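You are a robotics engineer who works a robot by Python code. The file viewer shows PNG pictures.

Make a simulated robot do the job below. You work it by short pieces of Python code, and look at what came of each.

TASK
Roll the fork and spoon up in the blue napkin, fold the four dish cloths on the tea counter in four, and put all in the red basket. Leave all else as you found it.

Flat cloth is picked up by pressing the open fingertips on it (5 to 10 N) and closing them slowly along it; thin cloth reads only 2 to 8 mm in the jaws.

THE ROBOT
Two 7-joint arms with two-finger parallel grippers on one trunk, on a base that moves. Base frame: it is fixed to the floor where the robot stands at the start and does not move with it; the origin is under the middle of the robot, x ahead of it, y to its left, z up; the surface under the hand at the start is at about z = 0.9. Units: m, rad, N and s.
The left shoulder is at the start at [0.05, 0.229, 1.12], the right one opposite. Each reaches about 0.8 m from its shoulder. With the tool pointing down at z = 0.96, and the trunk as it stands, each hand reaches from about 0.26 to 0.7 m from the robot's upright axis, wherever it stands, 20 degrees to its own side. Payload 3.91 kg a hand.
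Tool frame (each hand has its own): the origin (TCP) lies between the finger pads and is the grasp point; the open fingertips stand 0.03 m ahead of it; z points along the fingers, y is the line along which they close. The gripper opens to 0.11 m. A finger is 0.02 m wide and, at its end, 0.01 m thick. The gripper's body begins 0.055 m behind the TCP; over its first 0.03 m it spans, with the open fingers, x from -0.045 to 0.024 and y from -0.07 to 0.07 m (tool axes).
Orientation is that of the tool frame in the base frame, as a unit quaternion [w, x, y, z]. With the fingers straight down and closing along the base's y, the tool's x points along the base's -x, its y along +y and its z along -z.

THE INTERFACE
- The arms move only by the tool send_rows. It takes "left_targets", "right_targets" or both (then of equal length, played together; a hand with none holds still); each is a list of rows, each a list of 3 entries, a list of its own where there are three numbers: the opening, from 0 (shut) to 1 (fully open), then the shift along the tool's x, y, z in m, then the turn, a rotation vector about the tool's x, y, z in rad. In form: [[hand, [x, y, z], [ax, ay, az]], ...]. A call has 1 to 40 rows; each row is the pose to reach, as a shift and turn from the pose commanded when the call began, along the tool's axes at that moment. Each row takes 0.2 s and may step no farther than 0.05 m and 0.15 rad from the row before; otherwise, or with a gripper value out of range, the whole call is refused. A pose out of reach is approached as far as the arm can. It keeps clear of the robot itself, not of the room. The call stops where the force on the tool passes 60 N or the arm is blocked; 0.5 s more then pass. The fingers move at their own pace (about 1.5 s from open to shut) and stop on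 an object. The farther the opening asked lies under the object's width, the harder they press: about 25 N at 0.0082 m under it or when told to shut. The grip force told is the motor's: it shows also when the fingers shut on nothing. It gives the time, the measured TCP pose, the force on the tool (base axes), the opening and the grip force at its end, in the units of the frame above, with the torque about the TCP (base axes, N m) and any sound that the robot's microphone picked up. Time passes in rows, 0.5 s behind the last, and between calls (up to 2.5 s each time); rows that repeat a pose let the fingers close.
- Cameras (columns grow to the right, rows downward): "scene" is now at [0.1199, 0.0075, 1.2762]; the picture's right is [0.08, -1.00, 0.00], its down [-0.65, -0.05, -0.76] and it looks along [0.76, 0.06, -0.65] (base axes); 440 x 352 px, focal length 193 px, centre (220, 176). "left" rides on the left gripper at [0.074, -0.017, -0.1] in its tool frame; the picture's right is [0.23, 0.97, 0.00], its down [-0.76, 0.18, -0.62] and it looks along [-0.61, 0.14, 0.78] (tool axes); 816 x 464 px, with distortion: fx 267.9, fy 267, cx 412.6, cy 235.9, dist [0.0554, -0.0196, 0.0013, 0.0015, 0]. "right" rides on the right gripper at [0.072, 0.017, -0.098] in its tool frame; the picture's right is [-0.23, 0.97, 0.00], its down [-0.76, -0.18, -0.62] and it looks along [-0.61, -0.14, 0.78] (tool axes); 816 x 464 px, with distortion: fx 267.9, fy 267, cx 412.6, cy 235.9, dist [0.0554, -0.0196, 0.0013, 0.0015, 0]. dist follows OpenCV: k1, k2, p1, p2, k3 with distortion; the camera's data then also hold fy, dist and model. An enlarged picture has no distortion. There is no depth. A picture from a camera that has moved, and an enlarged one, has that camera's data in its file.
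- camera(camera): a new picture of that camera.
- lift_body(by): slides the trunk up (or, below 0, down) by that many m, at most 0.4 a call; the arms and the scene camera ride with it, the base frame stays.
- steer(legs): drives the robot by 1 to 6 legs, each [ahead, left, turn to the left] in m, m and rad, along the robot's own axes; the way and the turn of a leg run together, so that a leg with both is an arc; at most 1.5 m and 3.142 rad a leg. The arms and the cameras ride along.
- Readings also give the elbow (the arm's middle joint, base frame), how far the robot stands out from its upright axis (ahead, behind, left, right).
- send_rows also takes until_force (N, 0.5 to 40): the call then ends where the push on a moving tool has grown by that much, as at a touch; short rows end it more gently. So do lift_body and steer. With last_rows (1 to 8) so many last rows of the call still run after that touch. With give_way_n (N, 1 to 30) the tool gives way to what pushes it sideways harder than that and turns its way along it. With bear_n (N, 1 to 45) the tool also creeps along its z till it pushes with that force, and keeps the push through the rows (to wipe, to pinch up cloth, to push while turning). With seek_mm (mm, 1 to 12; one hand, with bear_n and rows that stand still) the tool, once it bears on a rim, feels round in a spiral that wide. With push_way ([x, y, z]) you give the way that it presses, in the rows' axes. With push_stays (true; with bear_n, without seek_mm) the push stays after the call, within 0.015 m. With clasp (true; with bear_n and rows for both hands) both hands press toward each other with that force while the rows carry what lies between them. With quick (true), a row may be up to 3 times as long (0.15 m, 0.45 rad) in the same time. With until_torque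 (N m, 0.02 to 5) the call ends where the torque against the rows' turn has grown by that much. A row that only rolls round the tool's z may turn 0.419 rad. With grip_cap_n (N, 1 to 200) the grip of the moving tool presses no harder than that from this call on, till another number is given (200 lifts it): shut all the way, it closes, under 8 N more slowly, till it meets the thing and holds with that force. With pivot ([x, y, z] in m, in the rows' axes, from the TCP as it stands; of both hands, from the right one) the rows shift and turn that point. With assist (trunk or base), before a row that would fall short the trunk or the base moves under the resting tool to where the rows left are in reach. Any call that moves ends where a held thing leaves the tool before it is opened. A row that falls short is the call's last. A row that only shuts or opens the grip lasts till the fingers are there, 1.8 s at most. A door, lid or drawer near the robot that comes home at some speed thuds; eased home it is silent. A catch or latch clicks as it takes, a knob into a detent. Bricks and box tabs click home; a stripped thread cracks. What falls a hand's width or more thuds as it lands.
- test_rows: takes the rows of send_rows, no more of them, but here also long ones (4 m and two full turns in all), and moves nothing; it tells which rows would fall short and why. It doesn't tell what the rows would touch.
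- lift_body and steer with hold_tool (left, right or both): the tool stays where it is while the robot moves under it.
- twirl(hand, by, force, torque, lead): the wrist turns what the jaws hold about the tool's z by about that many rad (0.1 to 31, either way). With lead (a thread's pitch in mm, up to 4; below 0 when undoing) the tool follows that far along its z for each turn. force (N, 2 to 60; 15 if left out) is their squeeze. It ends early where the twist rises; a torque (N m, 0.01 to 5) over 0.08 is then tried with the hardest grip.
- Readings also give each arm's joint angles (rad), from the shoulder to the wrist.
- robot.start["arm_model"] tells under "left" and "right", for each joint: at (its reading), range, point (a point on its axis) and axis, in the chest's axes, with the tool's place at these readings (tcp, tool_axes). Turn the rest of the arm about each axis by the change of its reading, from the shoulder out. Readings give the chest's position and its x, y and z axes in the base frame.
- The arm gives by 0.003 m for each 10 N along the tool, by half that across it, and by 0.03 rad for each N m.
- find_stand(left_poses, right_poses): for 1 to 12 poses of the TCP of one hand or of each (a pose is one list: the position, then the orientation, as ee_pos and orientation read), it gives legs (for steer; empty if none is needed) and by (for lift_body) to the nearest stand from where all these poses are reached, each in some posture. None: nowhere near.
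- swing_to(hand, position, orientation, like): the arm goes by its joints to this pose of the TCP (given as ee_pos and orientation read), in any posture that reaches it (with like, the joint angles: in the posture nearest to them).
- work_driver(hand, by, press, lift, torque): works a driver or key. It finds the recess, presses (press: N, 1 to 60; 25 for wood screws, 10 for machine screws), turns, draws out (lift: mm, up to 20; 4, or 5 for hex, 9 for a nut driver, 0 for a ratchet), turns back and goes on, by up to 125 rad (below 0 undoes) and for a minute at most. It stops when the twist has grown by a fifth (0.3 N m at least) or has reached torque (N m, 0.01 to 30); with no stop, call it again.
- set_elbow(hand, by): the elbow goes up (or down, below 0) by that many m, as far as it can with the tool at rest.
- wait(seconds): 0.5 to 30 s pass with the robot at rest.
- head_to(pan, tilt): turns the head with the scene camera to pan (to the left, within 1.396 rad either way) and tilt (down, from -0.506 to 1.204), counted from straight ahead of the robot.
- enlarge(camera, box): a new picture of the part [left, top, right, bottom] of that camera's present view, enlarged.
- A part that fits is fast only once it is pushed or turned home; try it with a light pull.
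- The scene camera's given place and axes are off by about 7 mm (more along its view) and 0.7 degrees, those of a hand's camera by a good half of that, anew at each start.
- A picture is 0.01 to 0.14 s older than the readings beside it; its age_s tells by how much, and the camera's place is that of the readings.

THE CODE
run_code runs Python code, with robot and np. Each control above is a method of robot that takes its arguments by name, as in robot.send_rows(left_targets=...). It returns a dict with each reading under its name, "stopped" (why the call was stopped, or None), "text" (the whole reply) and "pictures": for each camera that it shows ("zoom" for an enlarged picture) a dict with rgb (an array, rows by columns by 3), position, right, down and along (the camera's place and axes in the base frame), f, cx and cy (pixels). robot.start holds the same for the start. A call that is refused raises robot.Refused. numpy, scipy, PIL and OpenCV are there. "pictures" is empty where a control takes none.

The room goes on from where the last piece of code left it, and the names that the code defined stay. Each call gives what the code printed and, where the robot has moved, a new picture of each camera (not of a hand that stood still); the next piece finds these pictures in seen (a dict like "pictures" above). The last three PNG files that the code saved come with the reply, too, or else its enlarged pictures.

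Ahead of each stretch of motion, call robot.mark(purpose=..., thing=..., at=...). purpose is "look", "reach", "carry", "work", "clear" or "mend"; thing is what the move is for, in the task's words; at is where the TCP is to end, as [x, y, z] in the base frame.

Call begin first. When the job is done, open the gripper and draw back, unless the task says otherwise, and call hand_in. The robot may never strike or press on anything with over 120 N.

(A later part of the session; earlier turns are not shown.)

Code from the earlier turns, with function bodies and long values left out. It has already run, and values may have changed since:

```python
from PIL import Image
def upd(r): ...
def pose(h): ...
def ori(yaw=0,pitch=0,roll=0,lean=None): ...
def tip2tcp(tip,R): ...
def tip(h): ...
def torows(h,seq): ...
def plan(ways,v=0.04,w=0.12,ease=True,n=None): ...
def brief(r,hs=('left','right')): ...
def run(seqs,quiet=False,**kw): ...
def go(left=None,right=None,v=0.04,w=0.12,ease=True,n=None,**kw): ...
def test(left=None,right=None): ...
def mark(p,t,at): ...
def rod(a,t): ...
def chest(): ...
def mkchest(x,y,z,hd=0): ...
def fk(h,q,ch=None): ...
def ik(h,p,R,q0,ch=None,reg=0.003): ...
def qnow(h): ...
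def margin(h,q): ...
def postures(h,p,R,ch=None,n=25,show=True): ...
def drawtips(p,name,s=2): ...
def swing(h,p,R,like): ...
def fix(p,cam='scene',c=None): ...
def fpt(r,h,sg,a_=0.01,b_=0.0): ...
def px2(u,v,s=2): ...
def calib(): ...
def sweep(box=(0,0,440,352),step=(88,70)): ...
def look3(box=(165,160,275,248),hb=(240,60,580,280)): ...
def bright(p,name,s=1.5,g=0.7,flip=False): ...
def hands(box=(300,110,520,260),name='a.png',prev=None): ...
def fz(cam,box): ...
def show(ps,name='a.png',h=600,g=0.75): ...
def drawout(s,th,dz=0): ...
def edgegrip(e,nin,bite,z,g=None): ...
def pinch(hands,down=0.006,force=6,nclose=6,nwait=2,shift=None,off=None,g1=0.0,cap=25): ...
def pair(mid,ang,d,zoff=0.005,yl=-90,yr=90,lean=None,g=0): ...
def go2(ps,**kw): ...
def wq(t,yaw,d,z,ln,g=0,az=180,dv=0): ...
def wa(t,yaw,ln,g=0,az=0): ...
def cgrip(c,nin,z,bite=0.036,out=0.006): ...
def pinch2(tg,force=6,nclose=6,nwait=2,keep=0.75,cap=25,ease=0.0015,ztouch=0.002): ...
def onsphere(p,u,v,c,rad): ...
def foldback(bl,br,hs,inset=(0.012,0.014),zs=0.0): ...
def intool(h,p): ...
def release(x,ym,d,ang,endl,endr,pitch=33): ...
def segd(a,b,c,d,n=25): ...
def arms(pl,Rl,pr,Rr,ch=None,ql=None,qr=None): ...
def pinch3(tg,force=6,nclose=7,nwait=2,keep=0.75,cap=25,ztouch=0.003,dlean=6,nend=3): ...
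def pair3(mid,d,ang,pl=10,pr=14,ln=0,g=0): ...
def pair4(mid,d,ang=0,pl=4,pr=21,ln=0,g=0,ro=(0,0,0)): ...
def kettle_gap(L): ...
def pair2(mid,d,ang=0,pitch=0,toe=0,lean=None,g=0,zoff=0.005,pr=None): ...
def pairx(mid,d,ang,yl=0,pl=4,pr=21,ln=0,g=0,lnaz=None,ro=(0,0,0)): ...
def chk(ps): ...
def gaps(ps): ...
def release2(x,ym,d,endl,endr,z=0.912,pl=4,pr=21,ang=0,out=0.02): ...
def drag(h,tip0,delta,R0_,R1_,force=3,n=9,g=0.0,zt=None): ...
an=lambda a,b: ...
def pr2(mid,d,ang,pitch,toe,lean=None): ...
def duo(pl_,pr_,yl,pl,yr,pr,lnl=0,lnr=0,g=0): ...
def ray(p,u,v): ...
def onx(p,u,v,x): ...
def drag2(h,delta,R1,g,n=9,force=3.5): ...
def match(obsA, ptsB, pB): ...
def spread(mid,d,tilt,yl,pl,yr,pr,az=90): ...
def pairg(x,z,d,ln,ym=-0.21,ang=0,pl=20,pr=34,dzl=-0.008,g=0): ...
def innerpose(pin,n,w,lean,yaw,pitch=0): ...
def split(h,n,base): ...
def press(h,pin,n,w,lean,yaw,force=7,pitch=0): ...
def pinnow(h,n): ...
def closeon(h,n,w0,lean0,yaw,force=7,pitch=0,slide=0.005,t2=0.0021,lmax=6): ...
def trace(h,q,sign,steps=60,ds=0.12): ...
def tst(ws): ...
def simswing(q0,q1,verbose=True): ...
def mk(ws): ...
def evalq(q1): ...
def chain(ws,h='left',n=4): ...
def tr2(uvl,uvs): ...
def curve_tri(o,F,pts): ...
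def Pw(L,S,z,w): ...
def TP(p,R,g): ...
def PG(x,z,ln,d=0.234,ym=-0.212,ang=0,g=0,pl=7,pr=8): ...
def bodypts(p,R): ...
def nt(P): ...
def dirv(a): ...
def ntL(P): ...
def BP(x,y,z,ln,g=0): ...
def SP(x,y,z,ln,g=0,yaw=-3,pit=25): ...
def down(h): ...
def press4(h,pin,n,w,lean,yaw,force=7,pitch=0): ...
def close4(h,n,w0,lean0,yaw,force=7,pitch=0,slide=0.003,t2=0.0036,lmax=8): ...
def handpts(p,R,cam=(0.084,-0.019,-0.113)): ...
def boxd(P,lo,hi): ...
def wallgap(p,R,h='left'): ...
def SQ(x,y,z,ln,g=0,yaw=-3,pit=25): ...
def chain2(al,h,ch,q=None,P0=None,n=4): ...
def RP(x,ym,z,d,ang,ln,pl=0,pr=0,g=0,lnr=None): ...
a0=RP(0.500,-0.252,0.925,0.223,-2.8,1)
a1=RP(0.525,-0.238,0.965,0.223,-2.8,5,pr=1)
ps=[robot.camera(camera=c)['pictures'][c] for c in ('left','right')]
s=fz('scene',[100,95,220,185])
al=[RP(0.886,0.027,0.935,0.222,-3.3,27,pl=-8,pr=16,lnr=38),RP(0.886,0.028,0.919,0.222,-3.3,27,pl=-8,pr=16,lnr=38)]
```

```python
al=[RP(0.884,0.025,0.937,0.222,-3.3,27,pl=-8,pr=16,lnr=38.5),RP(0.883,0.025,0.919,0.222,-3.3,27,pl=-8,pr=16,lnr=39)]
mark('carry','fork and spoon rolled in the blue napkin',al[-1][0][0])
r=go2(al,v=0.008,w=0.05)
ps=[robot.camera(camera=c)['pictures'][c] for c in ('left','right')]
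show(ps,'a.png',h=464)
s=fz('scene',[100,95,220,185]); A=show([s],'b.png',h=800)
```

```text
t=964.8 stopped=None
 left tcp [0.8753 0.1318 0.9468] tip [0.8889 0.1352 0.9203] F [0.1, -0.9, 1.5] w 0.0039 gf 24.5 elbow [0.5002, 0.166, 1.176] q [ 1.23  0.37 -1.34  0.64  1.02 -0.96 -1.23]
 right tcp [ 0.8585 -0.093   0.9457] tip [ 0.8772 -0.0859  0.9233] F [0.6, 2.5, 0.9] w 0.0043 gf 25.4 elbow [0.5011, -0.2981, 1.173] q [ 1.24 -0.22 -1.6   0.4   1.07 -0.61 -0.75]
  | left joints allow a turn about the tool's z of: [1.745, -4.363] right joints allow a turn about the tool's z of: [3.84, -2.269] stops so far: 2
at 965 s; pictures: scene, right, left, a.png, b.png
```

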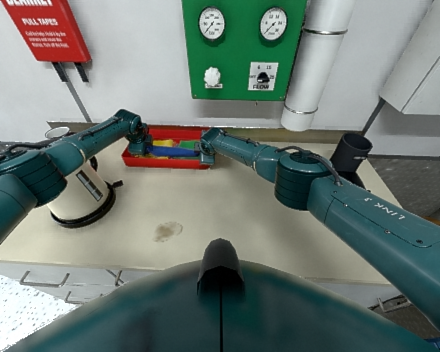

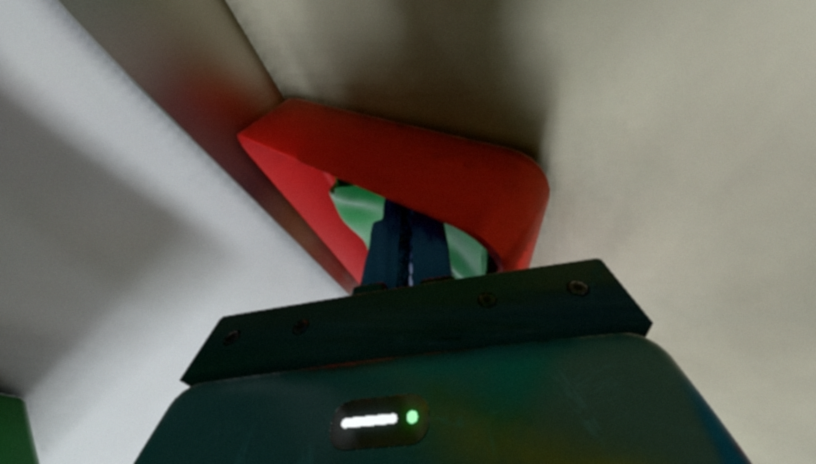

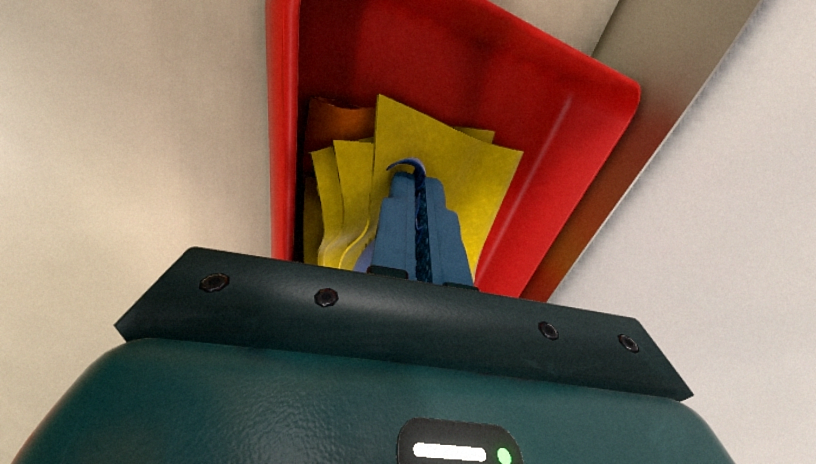

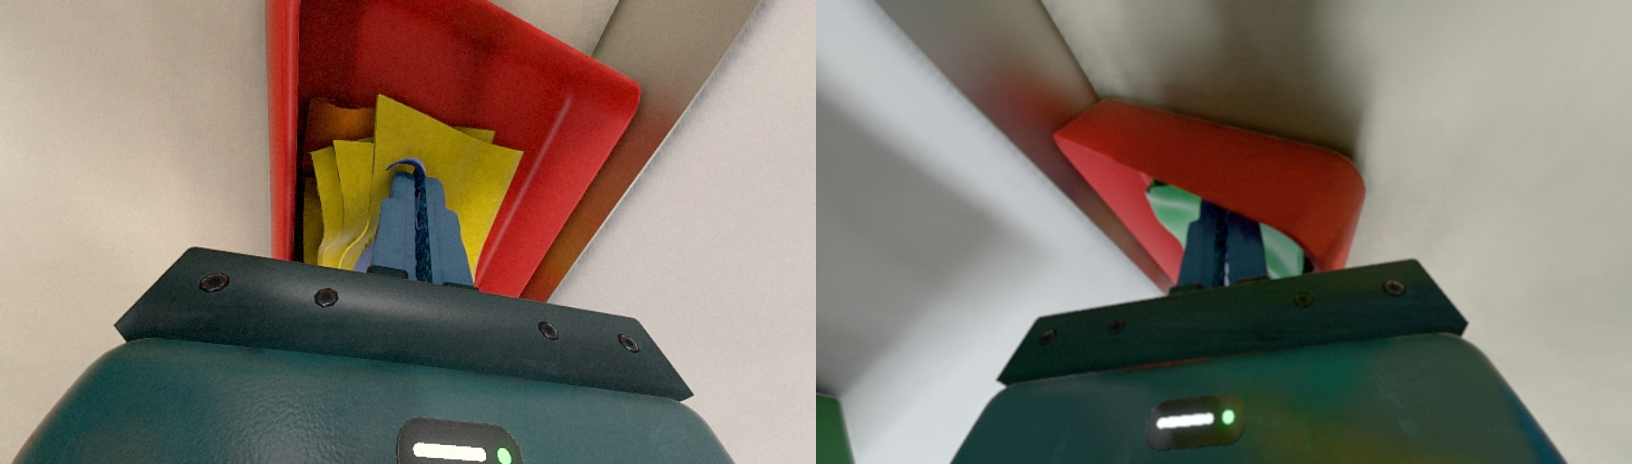

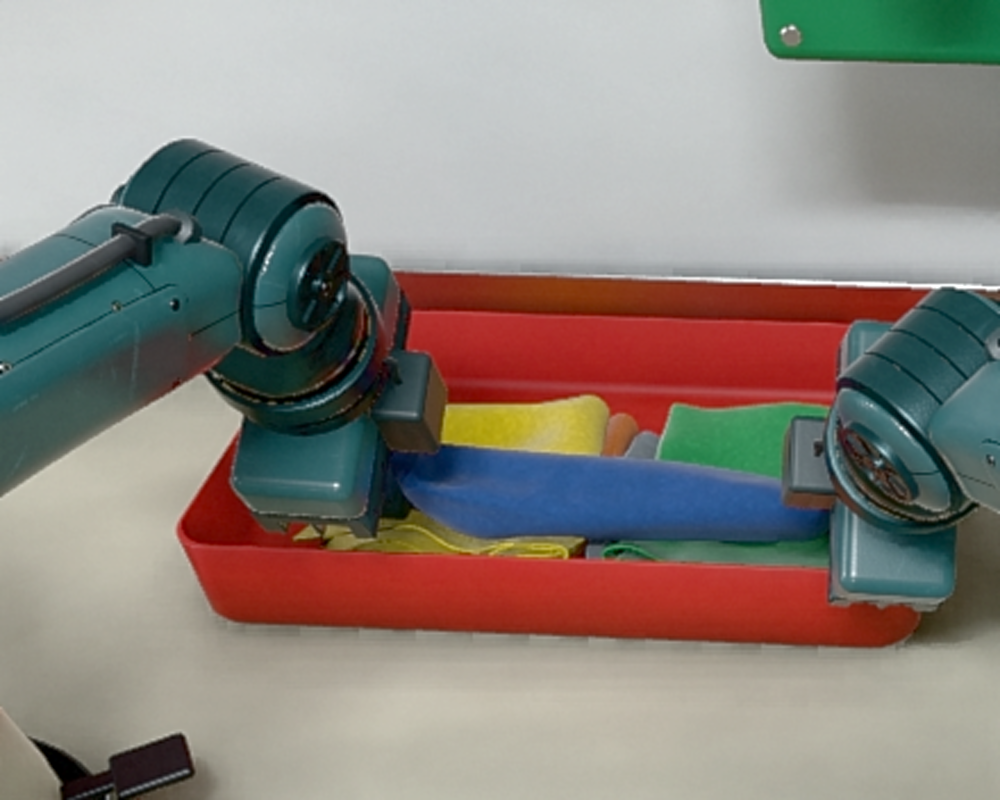

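```python
W={}
for h in ('left','right'):
    p,R=pose(h); zt=R.apply([0,0,1]); yt=R.apply([0,1,0]); 
    if yt[0]<0: yt=-yt
    W[h]=[(p+yt*0.003,R,0.22),(p+yt*0.009-zt*0.003,R,0.32),(p+yt*0.012-zt*0.02,R,0.38),(p+yt*0.016-zt*0.06,R,0.40)]
    print(h,[np.round(w[0],3) for w in W[h]],[wallgap(w[0],w[1],h) for w in W[h]])
print(gaps(list(zip(W['left'],W['right']))))
mark('clear','fork and spoon rolled in the blue napkin',W['left'][-1][0])
seq={h:[(pose(h)[0],pose(h)[1],0.15),W[h][0],(0.5*(W[h][0][0]+W[h][1][0]),W[h][0][1],0.28),W[h][1],(0.5*(W[h][1][0]+W[h][2][0]),W[h][0][1],0.36),W[h][2],(0.67*W[h][2][0]+0.33*W[h][3][0],W[h][0][1],0.4),(0.3*W[h][2][0]+0.7*W[h][3][0],W[h][0][1],0.4),W[h][3]] for h in W}
r=run(seq)
ps=[robot.camera(camera=c)['pictures'][c] for c in ('left','right')]
show(ps,'a.png',h=464)
s=fz('scene',[100,95,220,185]); A=show([s],'b.png',h=800)
```

```text
left [array([0.878, 0.132, 0.948]), array([0.882, 0.131, 0.954]), array([0.877, 0.129, 0.97 ]), array([0.862, 0.124, 1.007])] [np.float64(0.147), np.float64(0.144), np.float64(0.137), np.float64(0.127)]
right [array([ 0.861, -0.093,  0.948]), array([ 0.864, -0.094,  0.954]), array([ 0.855, -0.098,  0.968]), array([ 0.834, -0.108,  1.001])] [np.float64(0.069), np.float64(0.063), np.float64(0.061), np.float64(0.055)]
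[(np.float64(0.244), np.float64(0.084), np.float64(0.0)), (np.float64(0.244), np.float64(0.088), np.float64(0.0)), (np.float64(0.247), np.float64(0.088), np.float64(0.0)), (np.float64(0.254), np.float64(0.094), np.float64(0.0))]
t=967.3 stopped=None
 left tcp [0.8617 0.1246 1.0061] tip [0.8754 0.128  0.9796] F [0.1, -0.2, 0.1] w 0.0439 gf 0.1 elbow [0.4929, 0.202, 1.2022] q [ 1.31  0.5  -1.37  0.92  1.02 -1.11 -1.1 ]
 right tcp [ 0.8338 -0.108   1.0014] tip [ 0.8525 -0.1008  0.9791] F [0.4, 2.2, 1.0] w 0.0437 gf 0.1 elbow [0.5241, -0.375, 1.2091] q [ 1.38  0.03 -1.7   0.93  0.97 -0.78 -0.42]
  | left joints allow a turn about the tool's z of: [1.92, -4.887] right joints allow a turn about the tool's z of: [4.189, -2.793] stops so far: 2
at 967 s; pictures: scene, right, left, a.png, b.png
```

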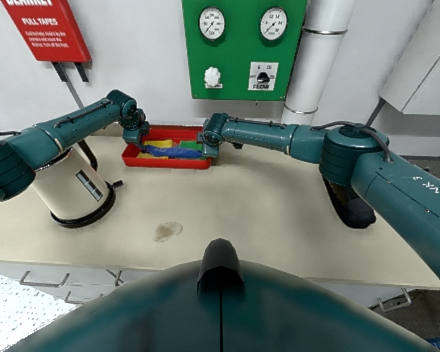

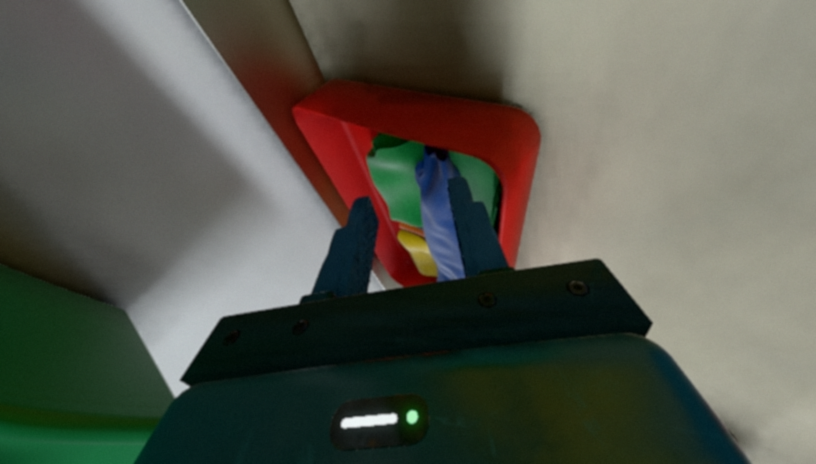

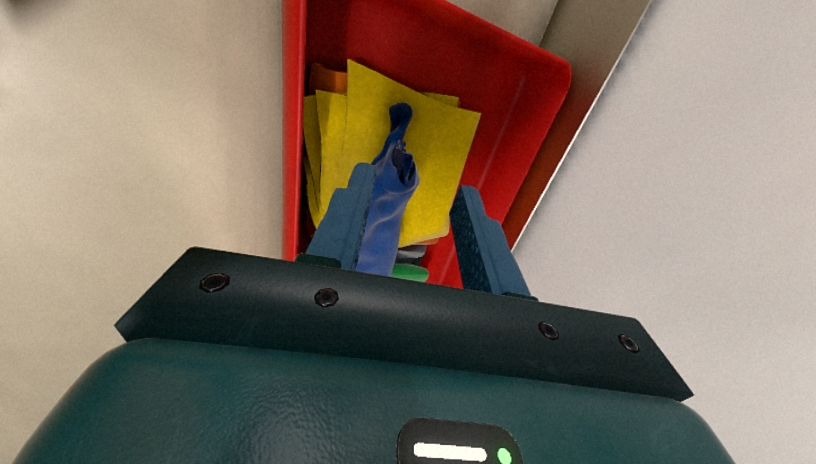

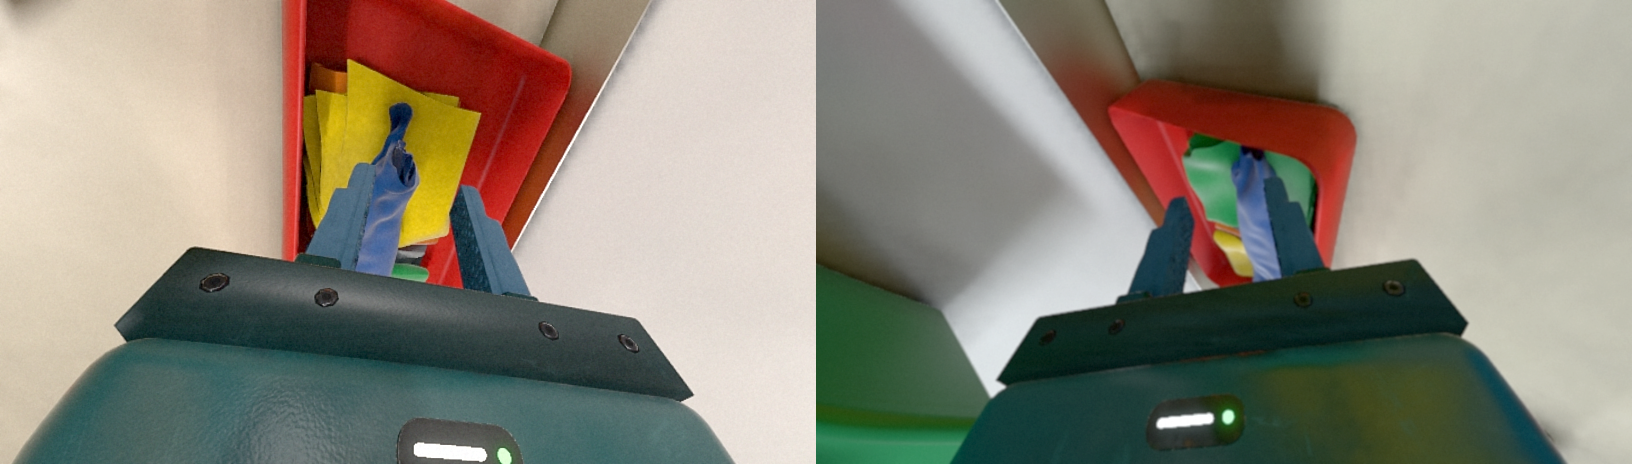

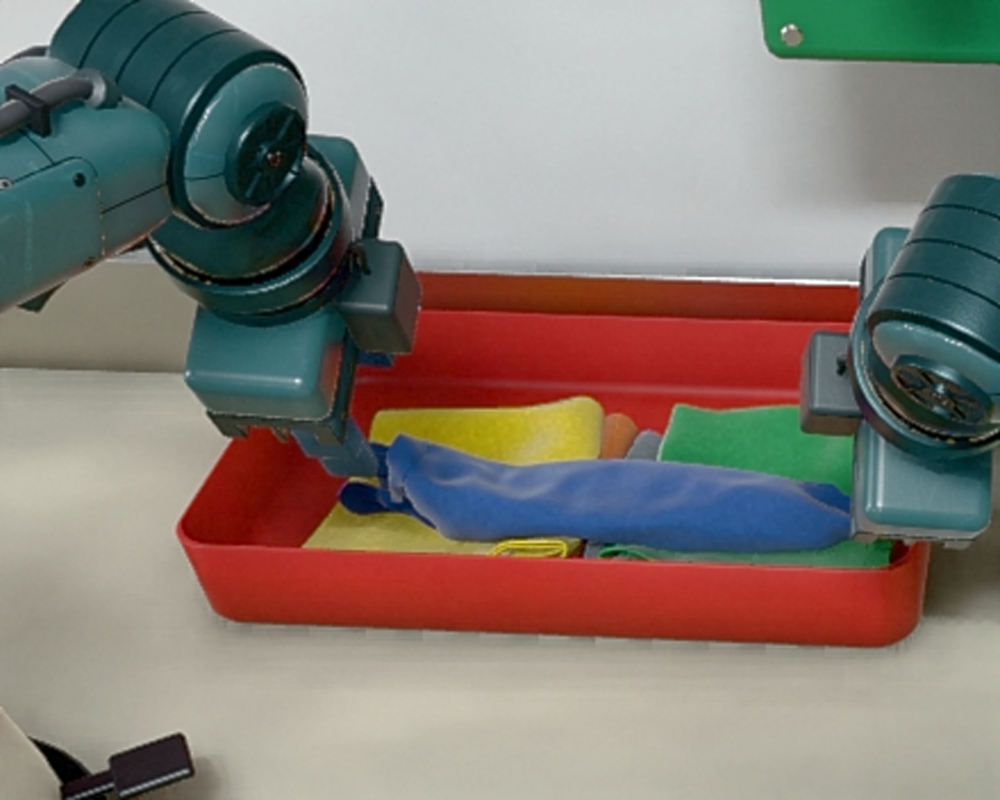

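```python
a=fz('left',[290,40,510,290]); b=fz('right',[350,110,530,300]); A=show([a,b],'a.png',h=850,g=0.6)
```

```text
at 967 s; pictures: none, as the robot has not moved
```

View a.png

```text
The path a.png is not an absolute path, it should start with `/`. Maybe you meant /a.png?
```

```python
A=show([a,b],'c.png',h=800,g=0.6); import os; print(os.getcwd(), Image.open('c.png').size)
```

```text
/workdir/runs/start0 (2844, 800)
at 967 s; pictures: none, as the robot has not moved
```

```python
A=show([a],'a.png',h=850,g=0.6); B=show([b],'b.png',h=850,g=0.6)
```

```text
at 967 s; pictures: a.png, b.png
```

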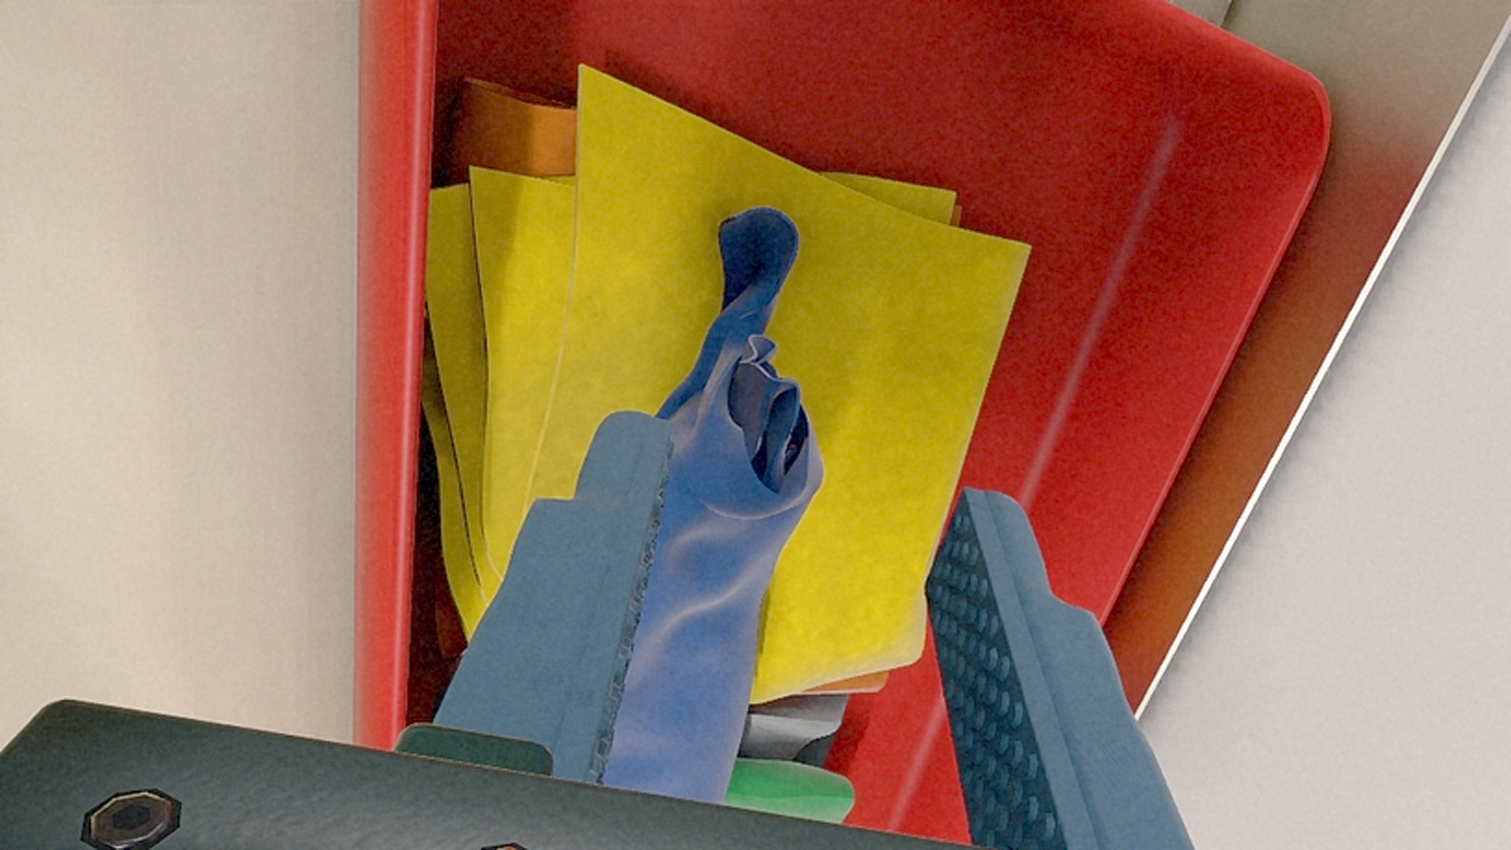

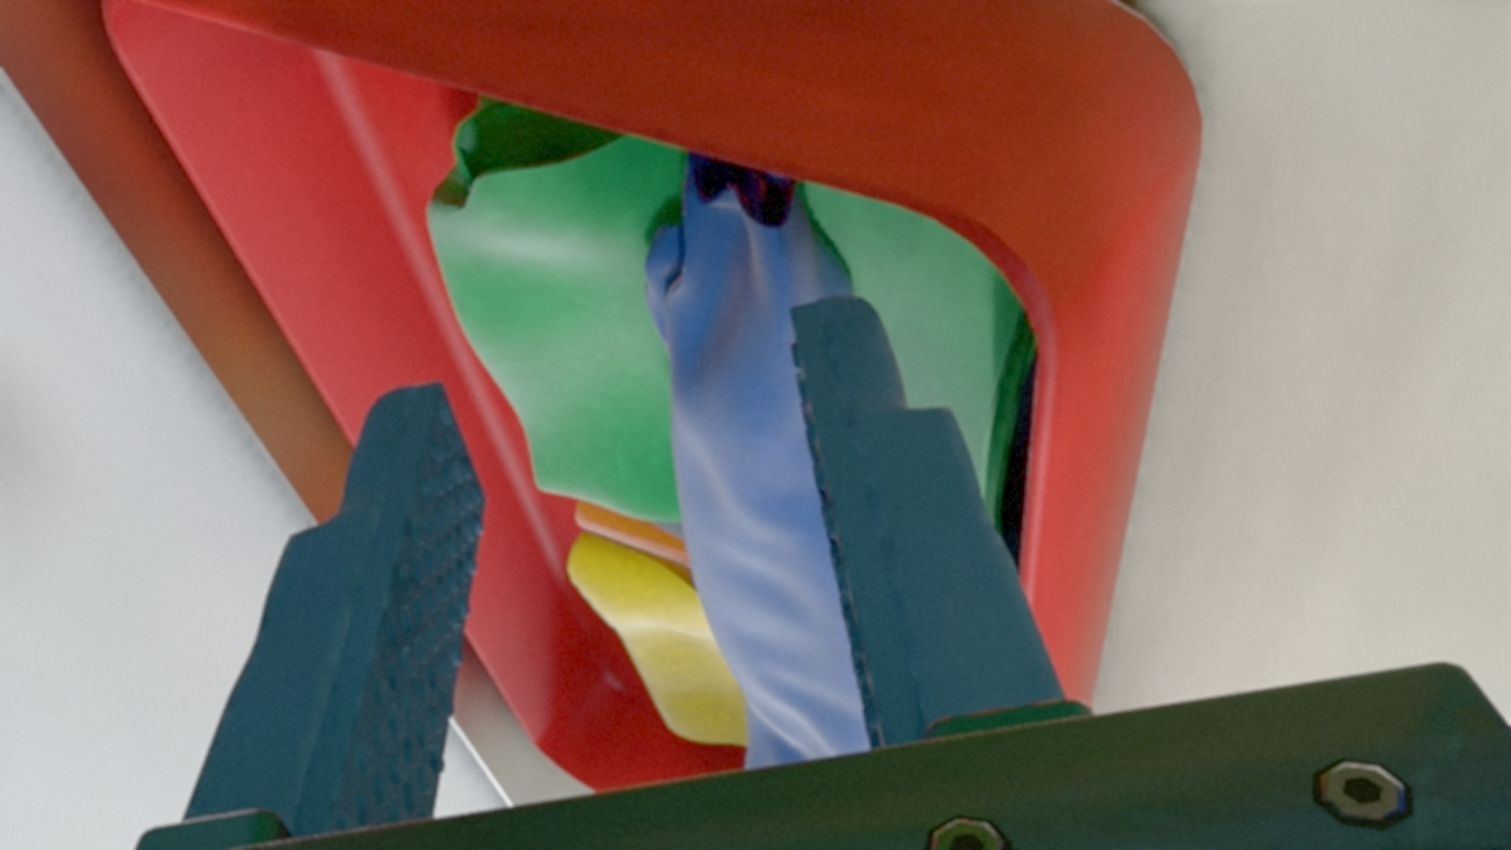

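```python
L=[TP([0.79,0.07,1.015],ori(-85,-4,lean=(-3,22)),0.6),TP([0.64,0.0,1.02],ori(-65,0,lean=(-3,12)),0.9),TP([0.50,-0.02,0.99],ori(-45,0,lean=(-3,4)),1.0)]
Rr=[TP([0.78,-0.15,1.0],ori(80,10,lean=(-3,30)),0.6),TP([0.65,-0.25,1.01],ori(62,4,lean=(-3,15)),0.9),TP([0.52,-0.33,1.0],ori(45,0,lean=(-3,4)),1.0)]
test(left=L,right=Rr); print(gaps(list(zip(L,Rr)))); print([wallgap(p,R,'right') for p,R,g in Rr]); chain2(L,'left',None); chain2(Rr,'right',None)
```

```text
every row is in reach
[(np.float64(0.24), np.float64(0.122), np.float64(0.0)), (np.float64(0.26), np.float64(0.152), np.float64(0.0)), (np.float64(0.311), np.float64(0.165), np.float64(0.0))]
[np.float64(0.079), np.float64(0.17), np.float64(0.275)]
[ 1.32  0.65 -1.34  1.4   1.07 -1.37 -0.72] 0.0 [0.471 0.243 1.21 ] 0.122
[ 1.24  0.73 -1.28  1.92  1.18 -1.61 -0.01] 0.0 [0.451 0.264 1.197] 0.152
[ 1.09  0.77 -1.3   2.3   1.2  -1.72  0.66] 0.0 [0.431 0.273 1.166] 0.165
[ 1.46  0.24 -1.68  1.37  1.01 -1.07 -0.15] 0.0 [ 0.523 -0.442  1.234] 0.382
[ 1.49  0.59 -1.64  1.88  1.2  -1.36  0.25] 0.0 [ 0.487 -0.543  1.248] 0.47
[ 1.46  0.9  -1.64  2.26  1.35 -1.48  0.59] 0.0 [ 0.425 -0.618  1.246] 0.555
at 967 s; pictures: scene
```

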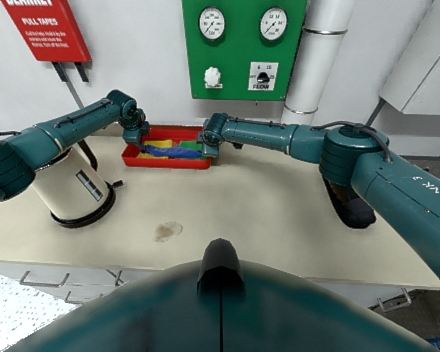

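```python
mark('clear','red basket',L[-1][0])
r=go(left=L,right=Rr,v=0.04,w=0.12)
s=fz('scene',[110,110,220,180]); A=show([s],'b.png',h=900)
s2=fz('scene',[0,60,440,300]); B=show([s2],'c.png',h=900)
```

```text
t=970.3 stopped=None
 left tcp [ 0.4992 -0.0207  1.0202] tip [ 0.5011 -0.0208  0.9903] F [0.2, -0.1, 0.2] w 0.1090 gf 0.2 elbow [0.4319, 0.272, 1.165] q [ 1.09  0.76 -1.3   2.29  1.2  -1.73  0.66]
 right tcp [ 0.518  -0.3309  1.0304] tip [ 0.5201 -0.3309  1.0005] F [0.4, 0.6, 0.5] w 0.1087 gf 0.0 elbow [0.423, -0.619, 1.2421] q [ 1.44  0.91 -1.61  2.26  1.34 -1.5   0.58]
  | left joints allow a turn about the tool's z of: [3.665, -2.443] right joints allow a turn about the tool's z of: [2.443, -3.491] stops so far: 2
at 970 s; pictures: scene, right, left, b.png, c.png
```

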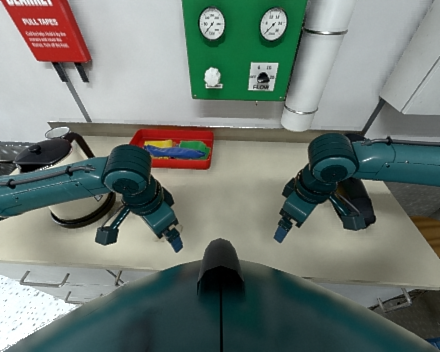

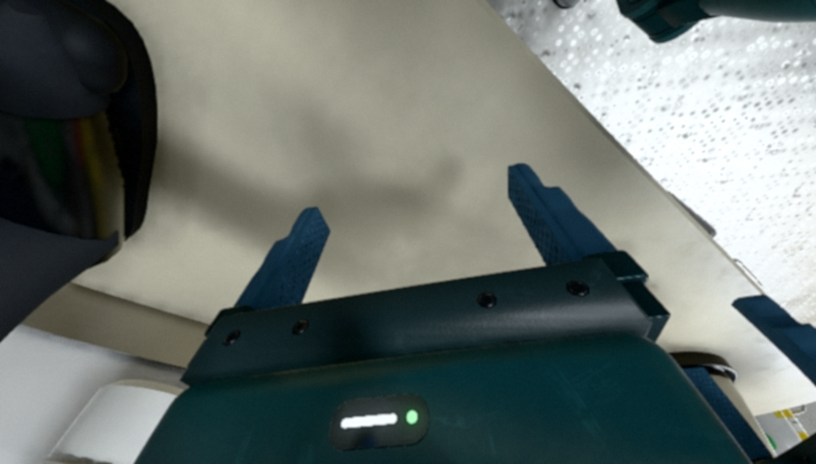

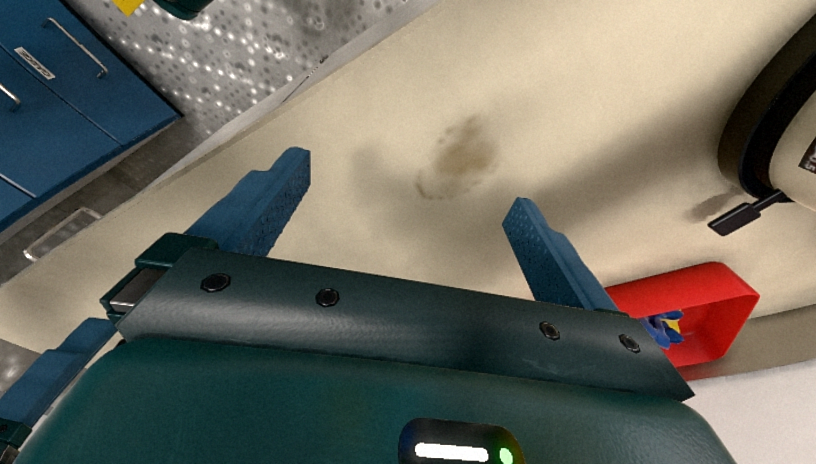

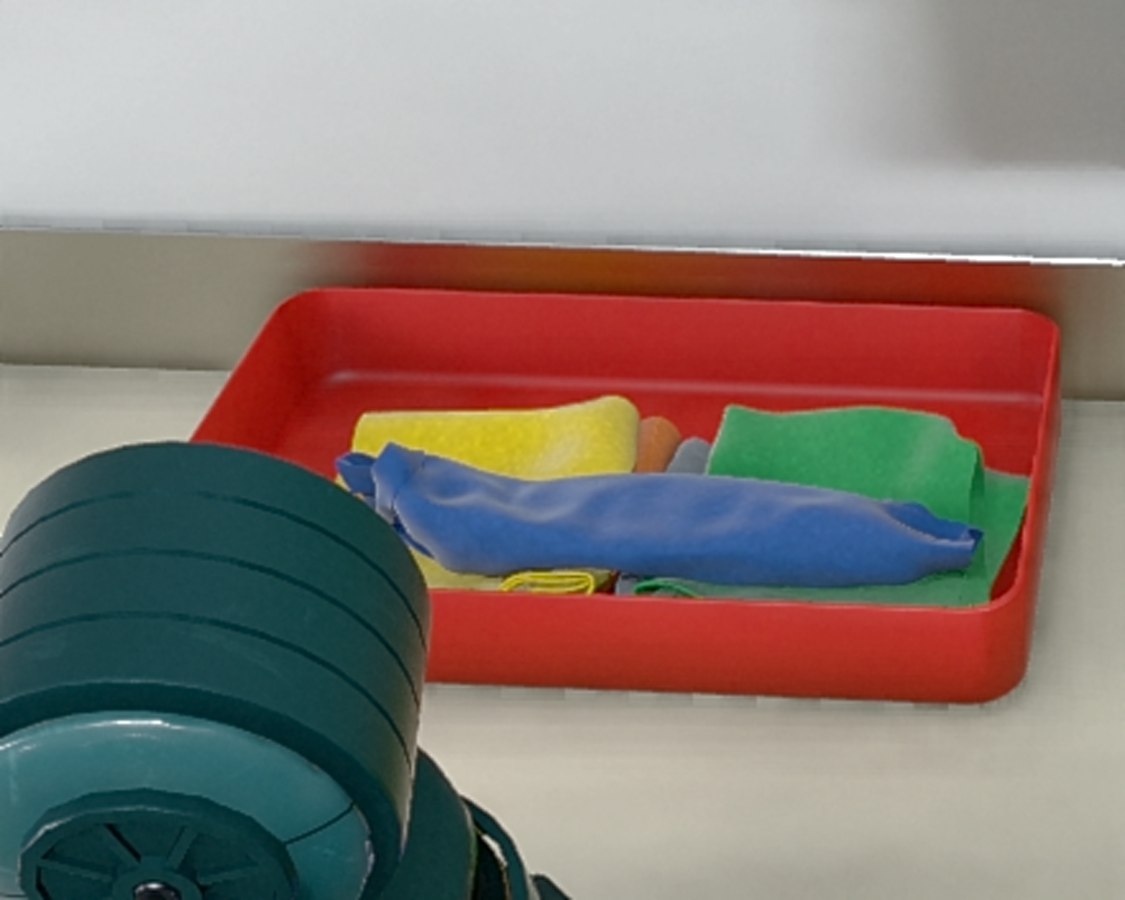

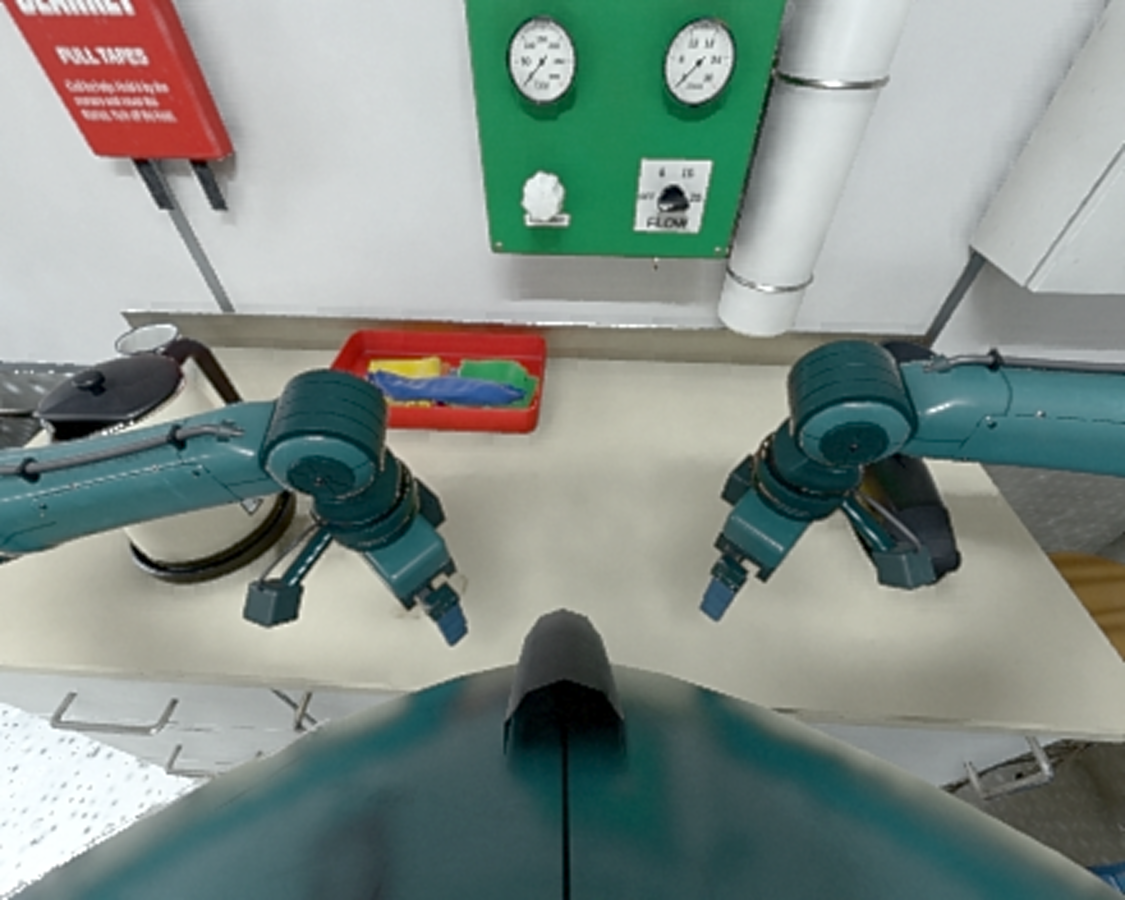

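```python
p0=robot.start['pictures']['scene']; p1=robot.camera(camera='scene')['pictures']['scene']
show([p0,p1],'a.png',h=704)
a=fz('left',[600,250,780,400]); show([a],'b.png',h=800,g=0.7)
```

```text
at 970 s; pictures: a.png, b.png
```

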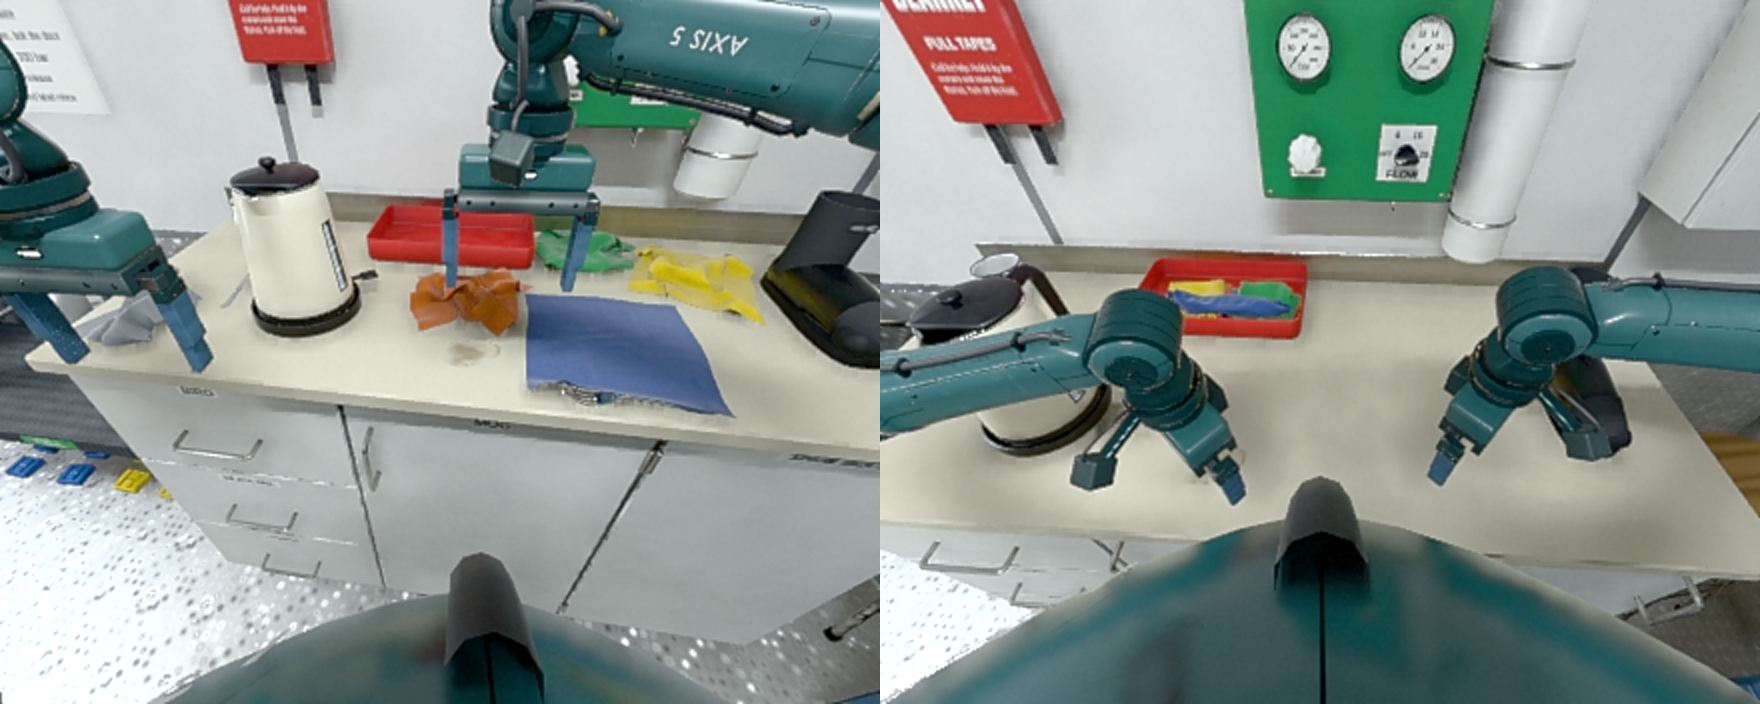

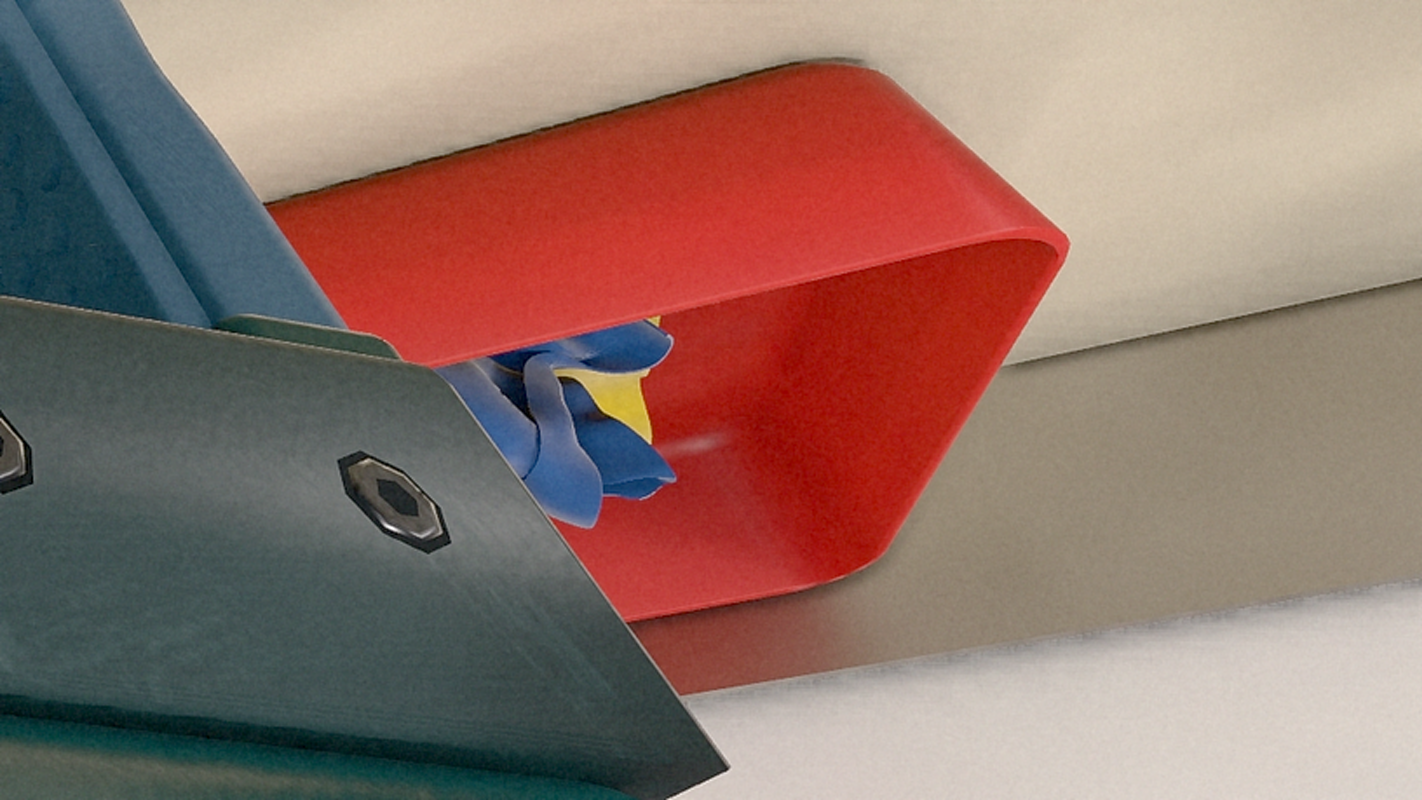

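Request:
hand_in()

```text
Handed in.
```

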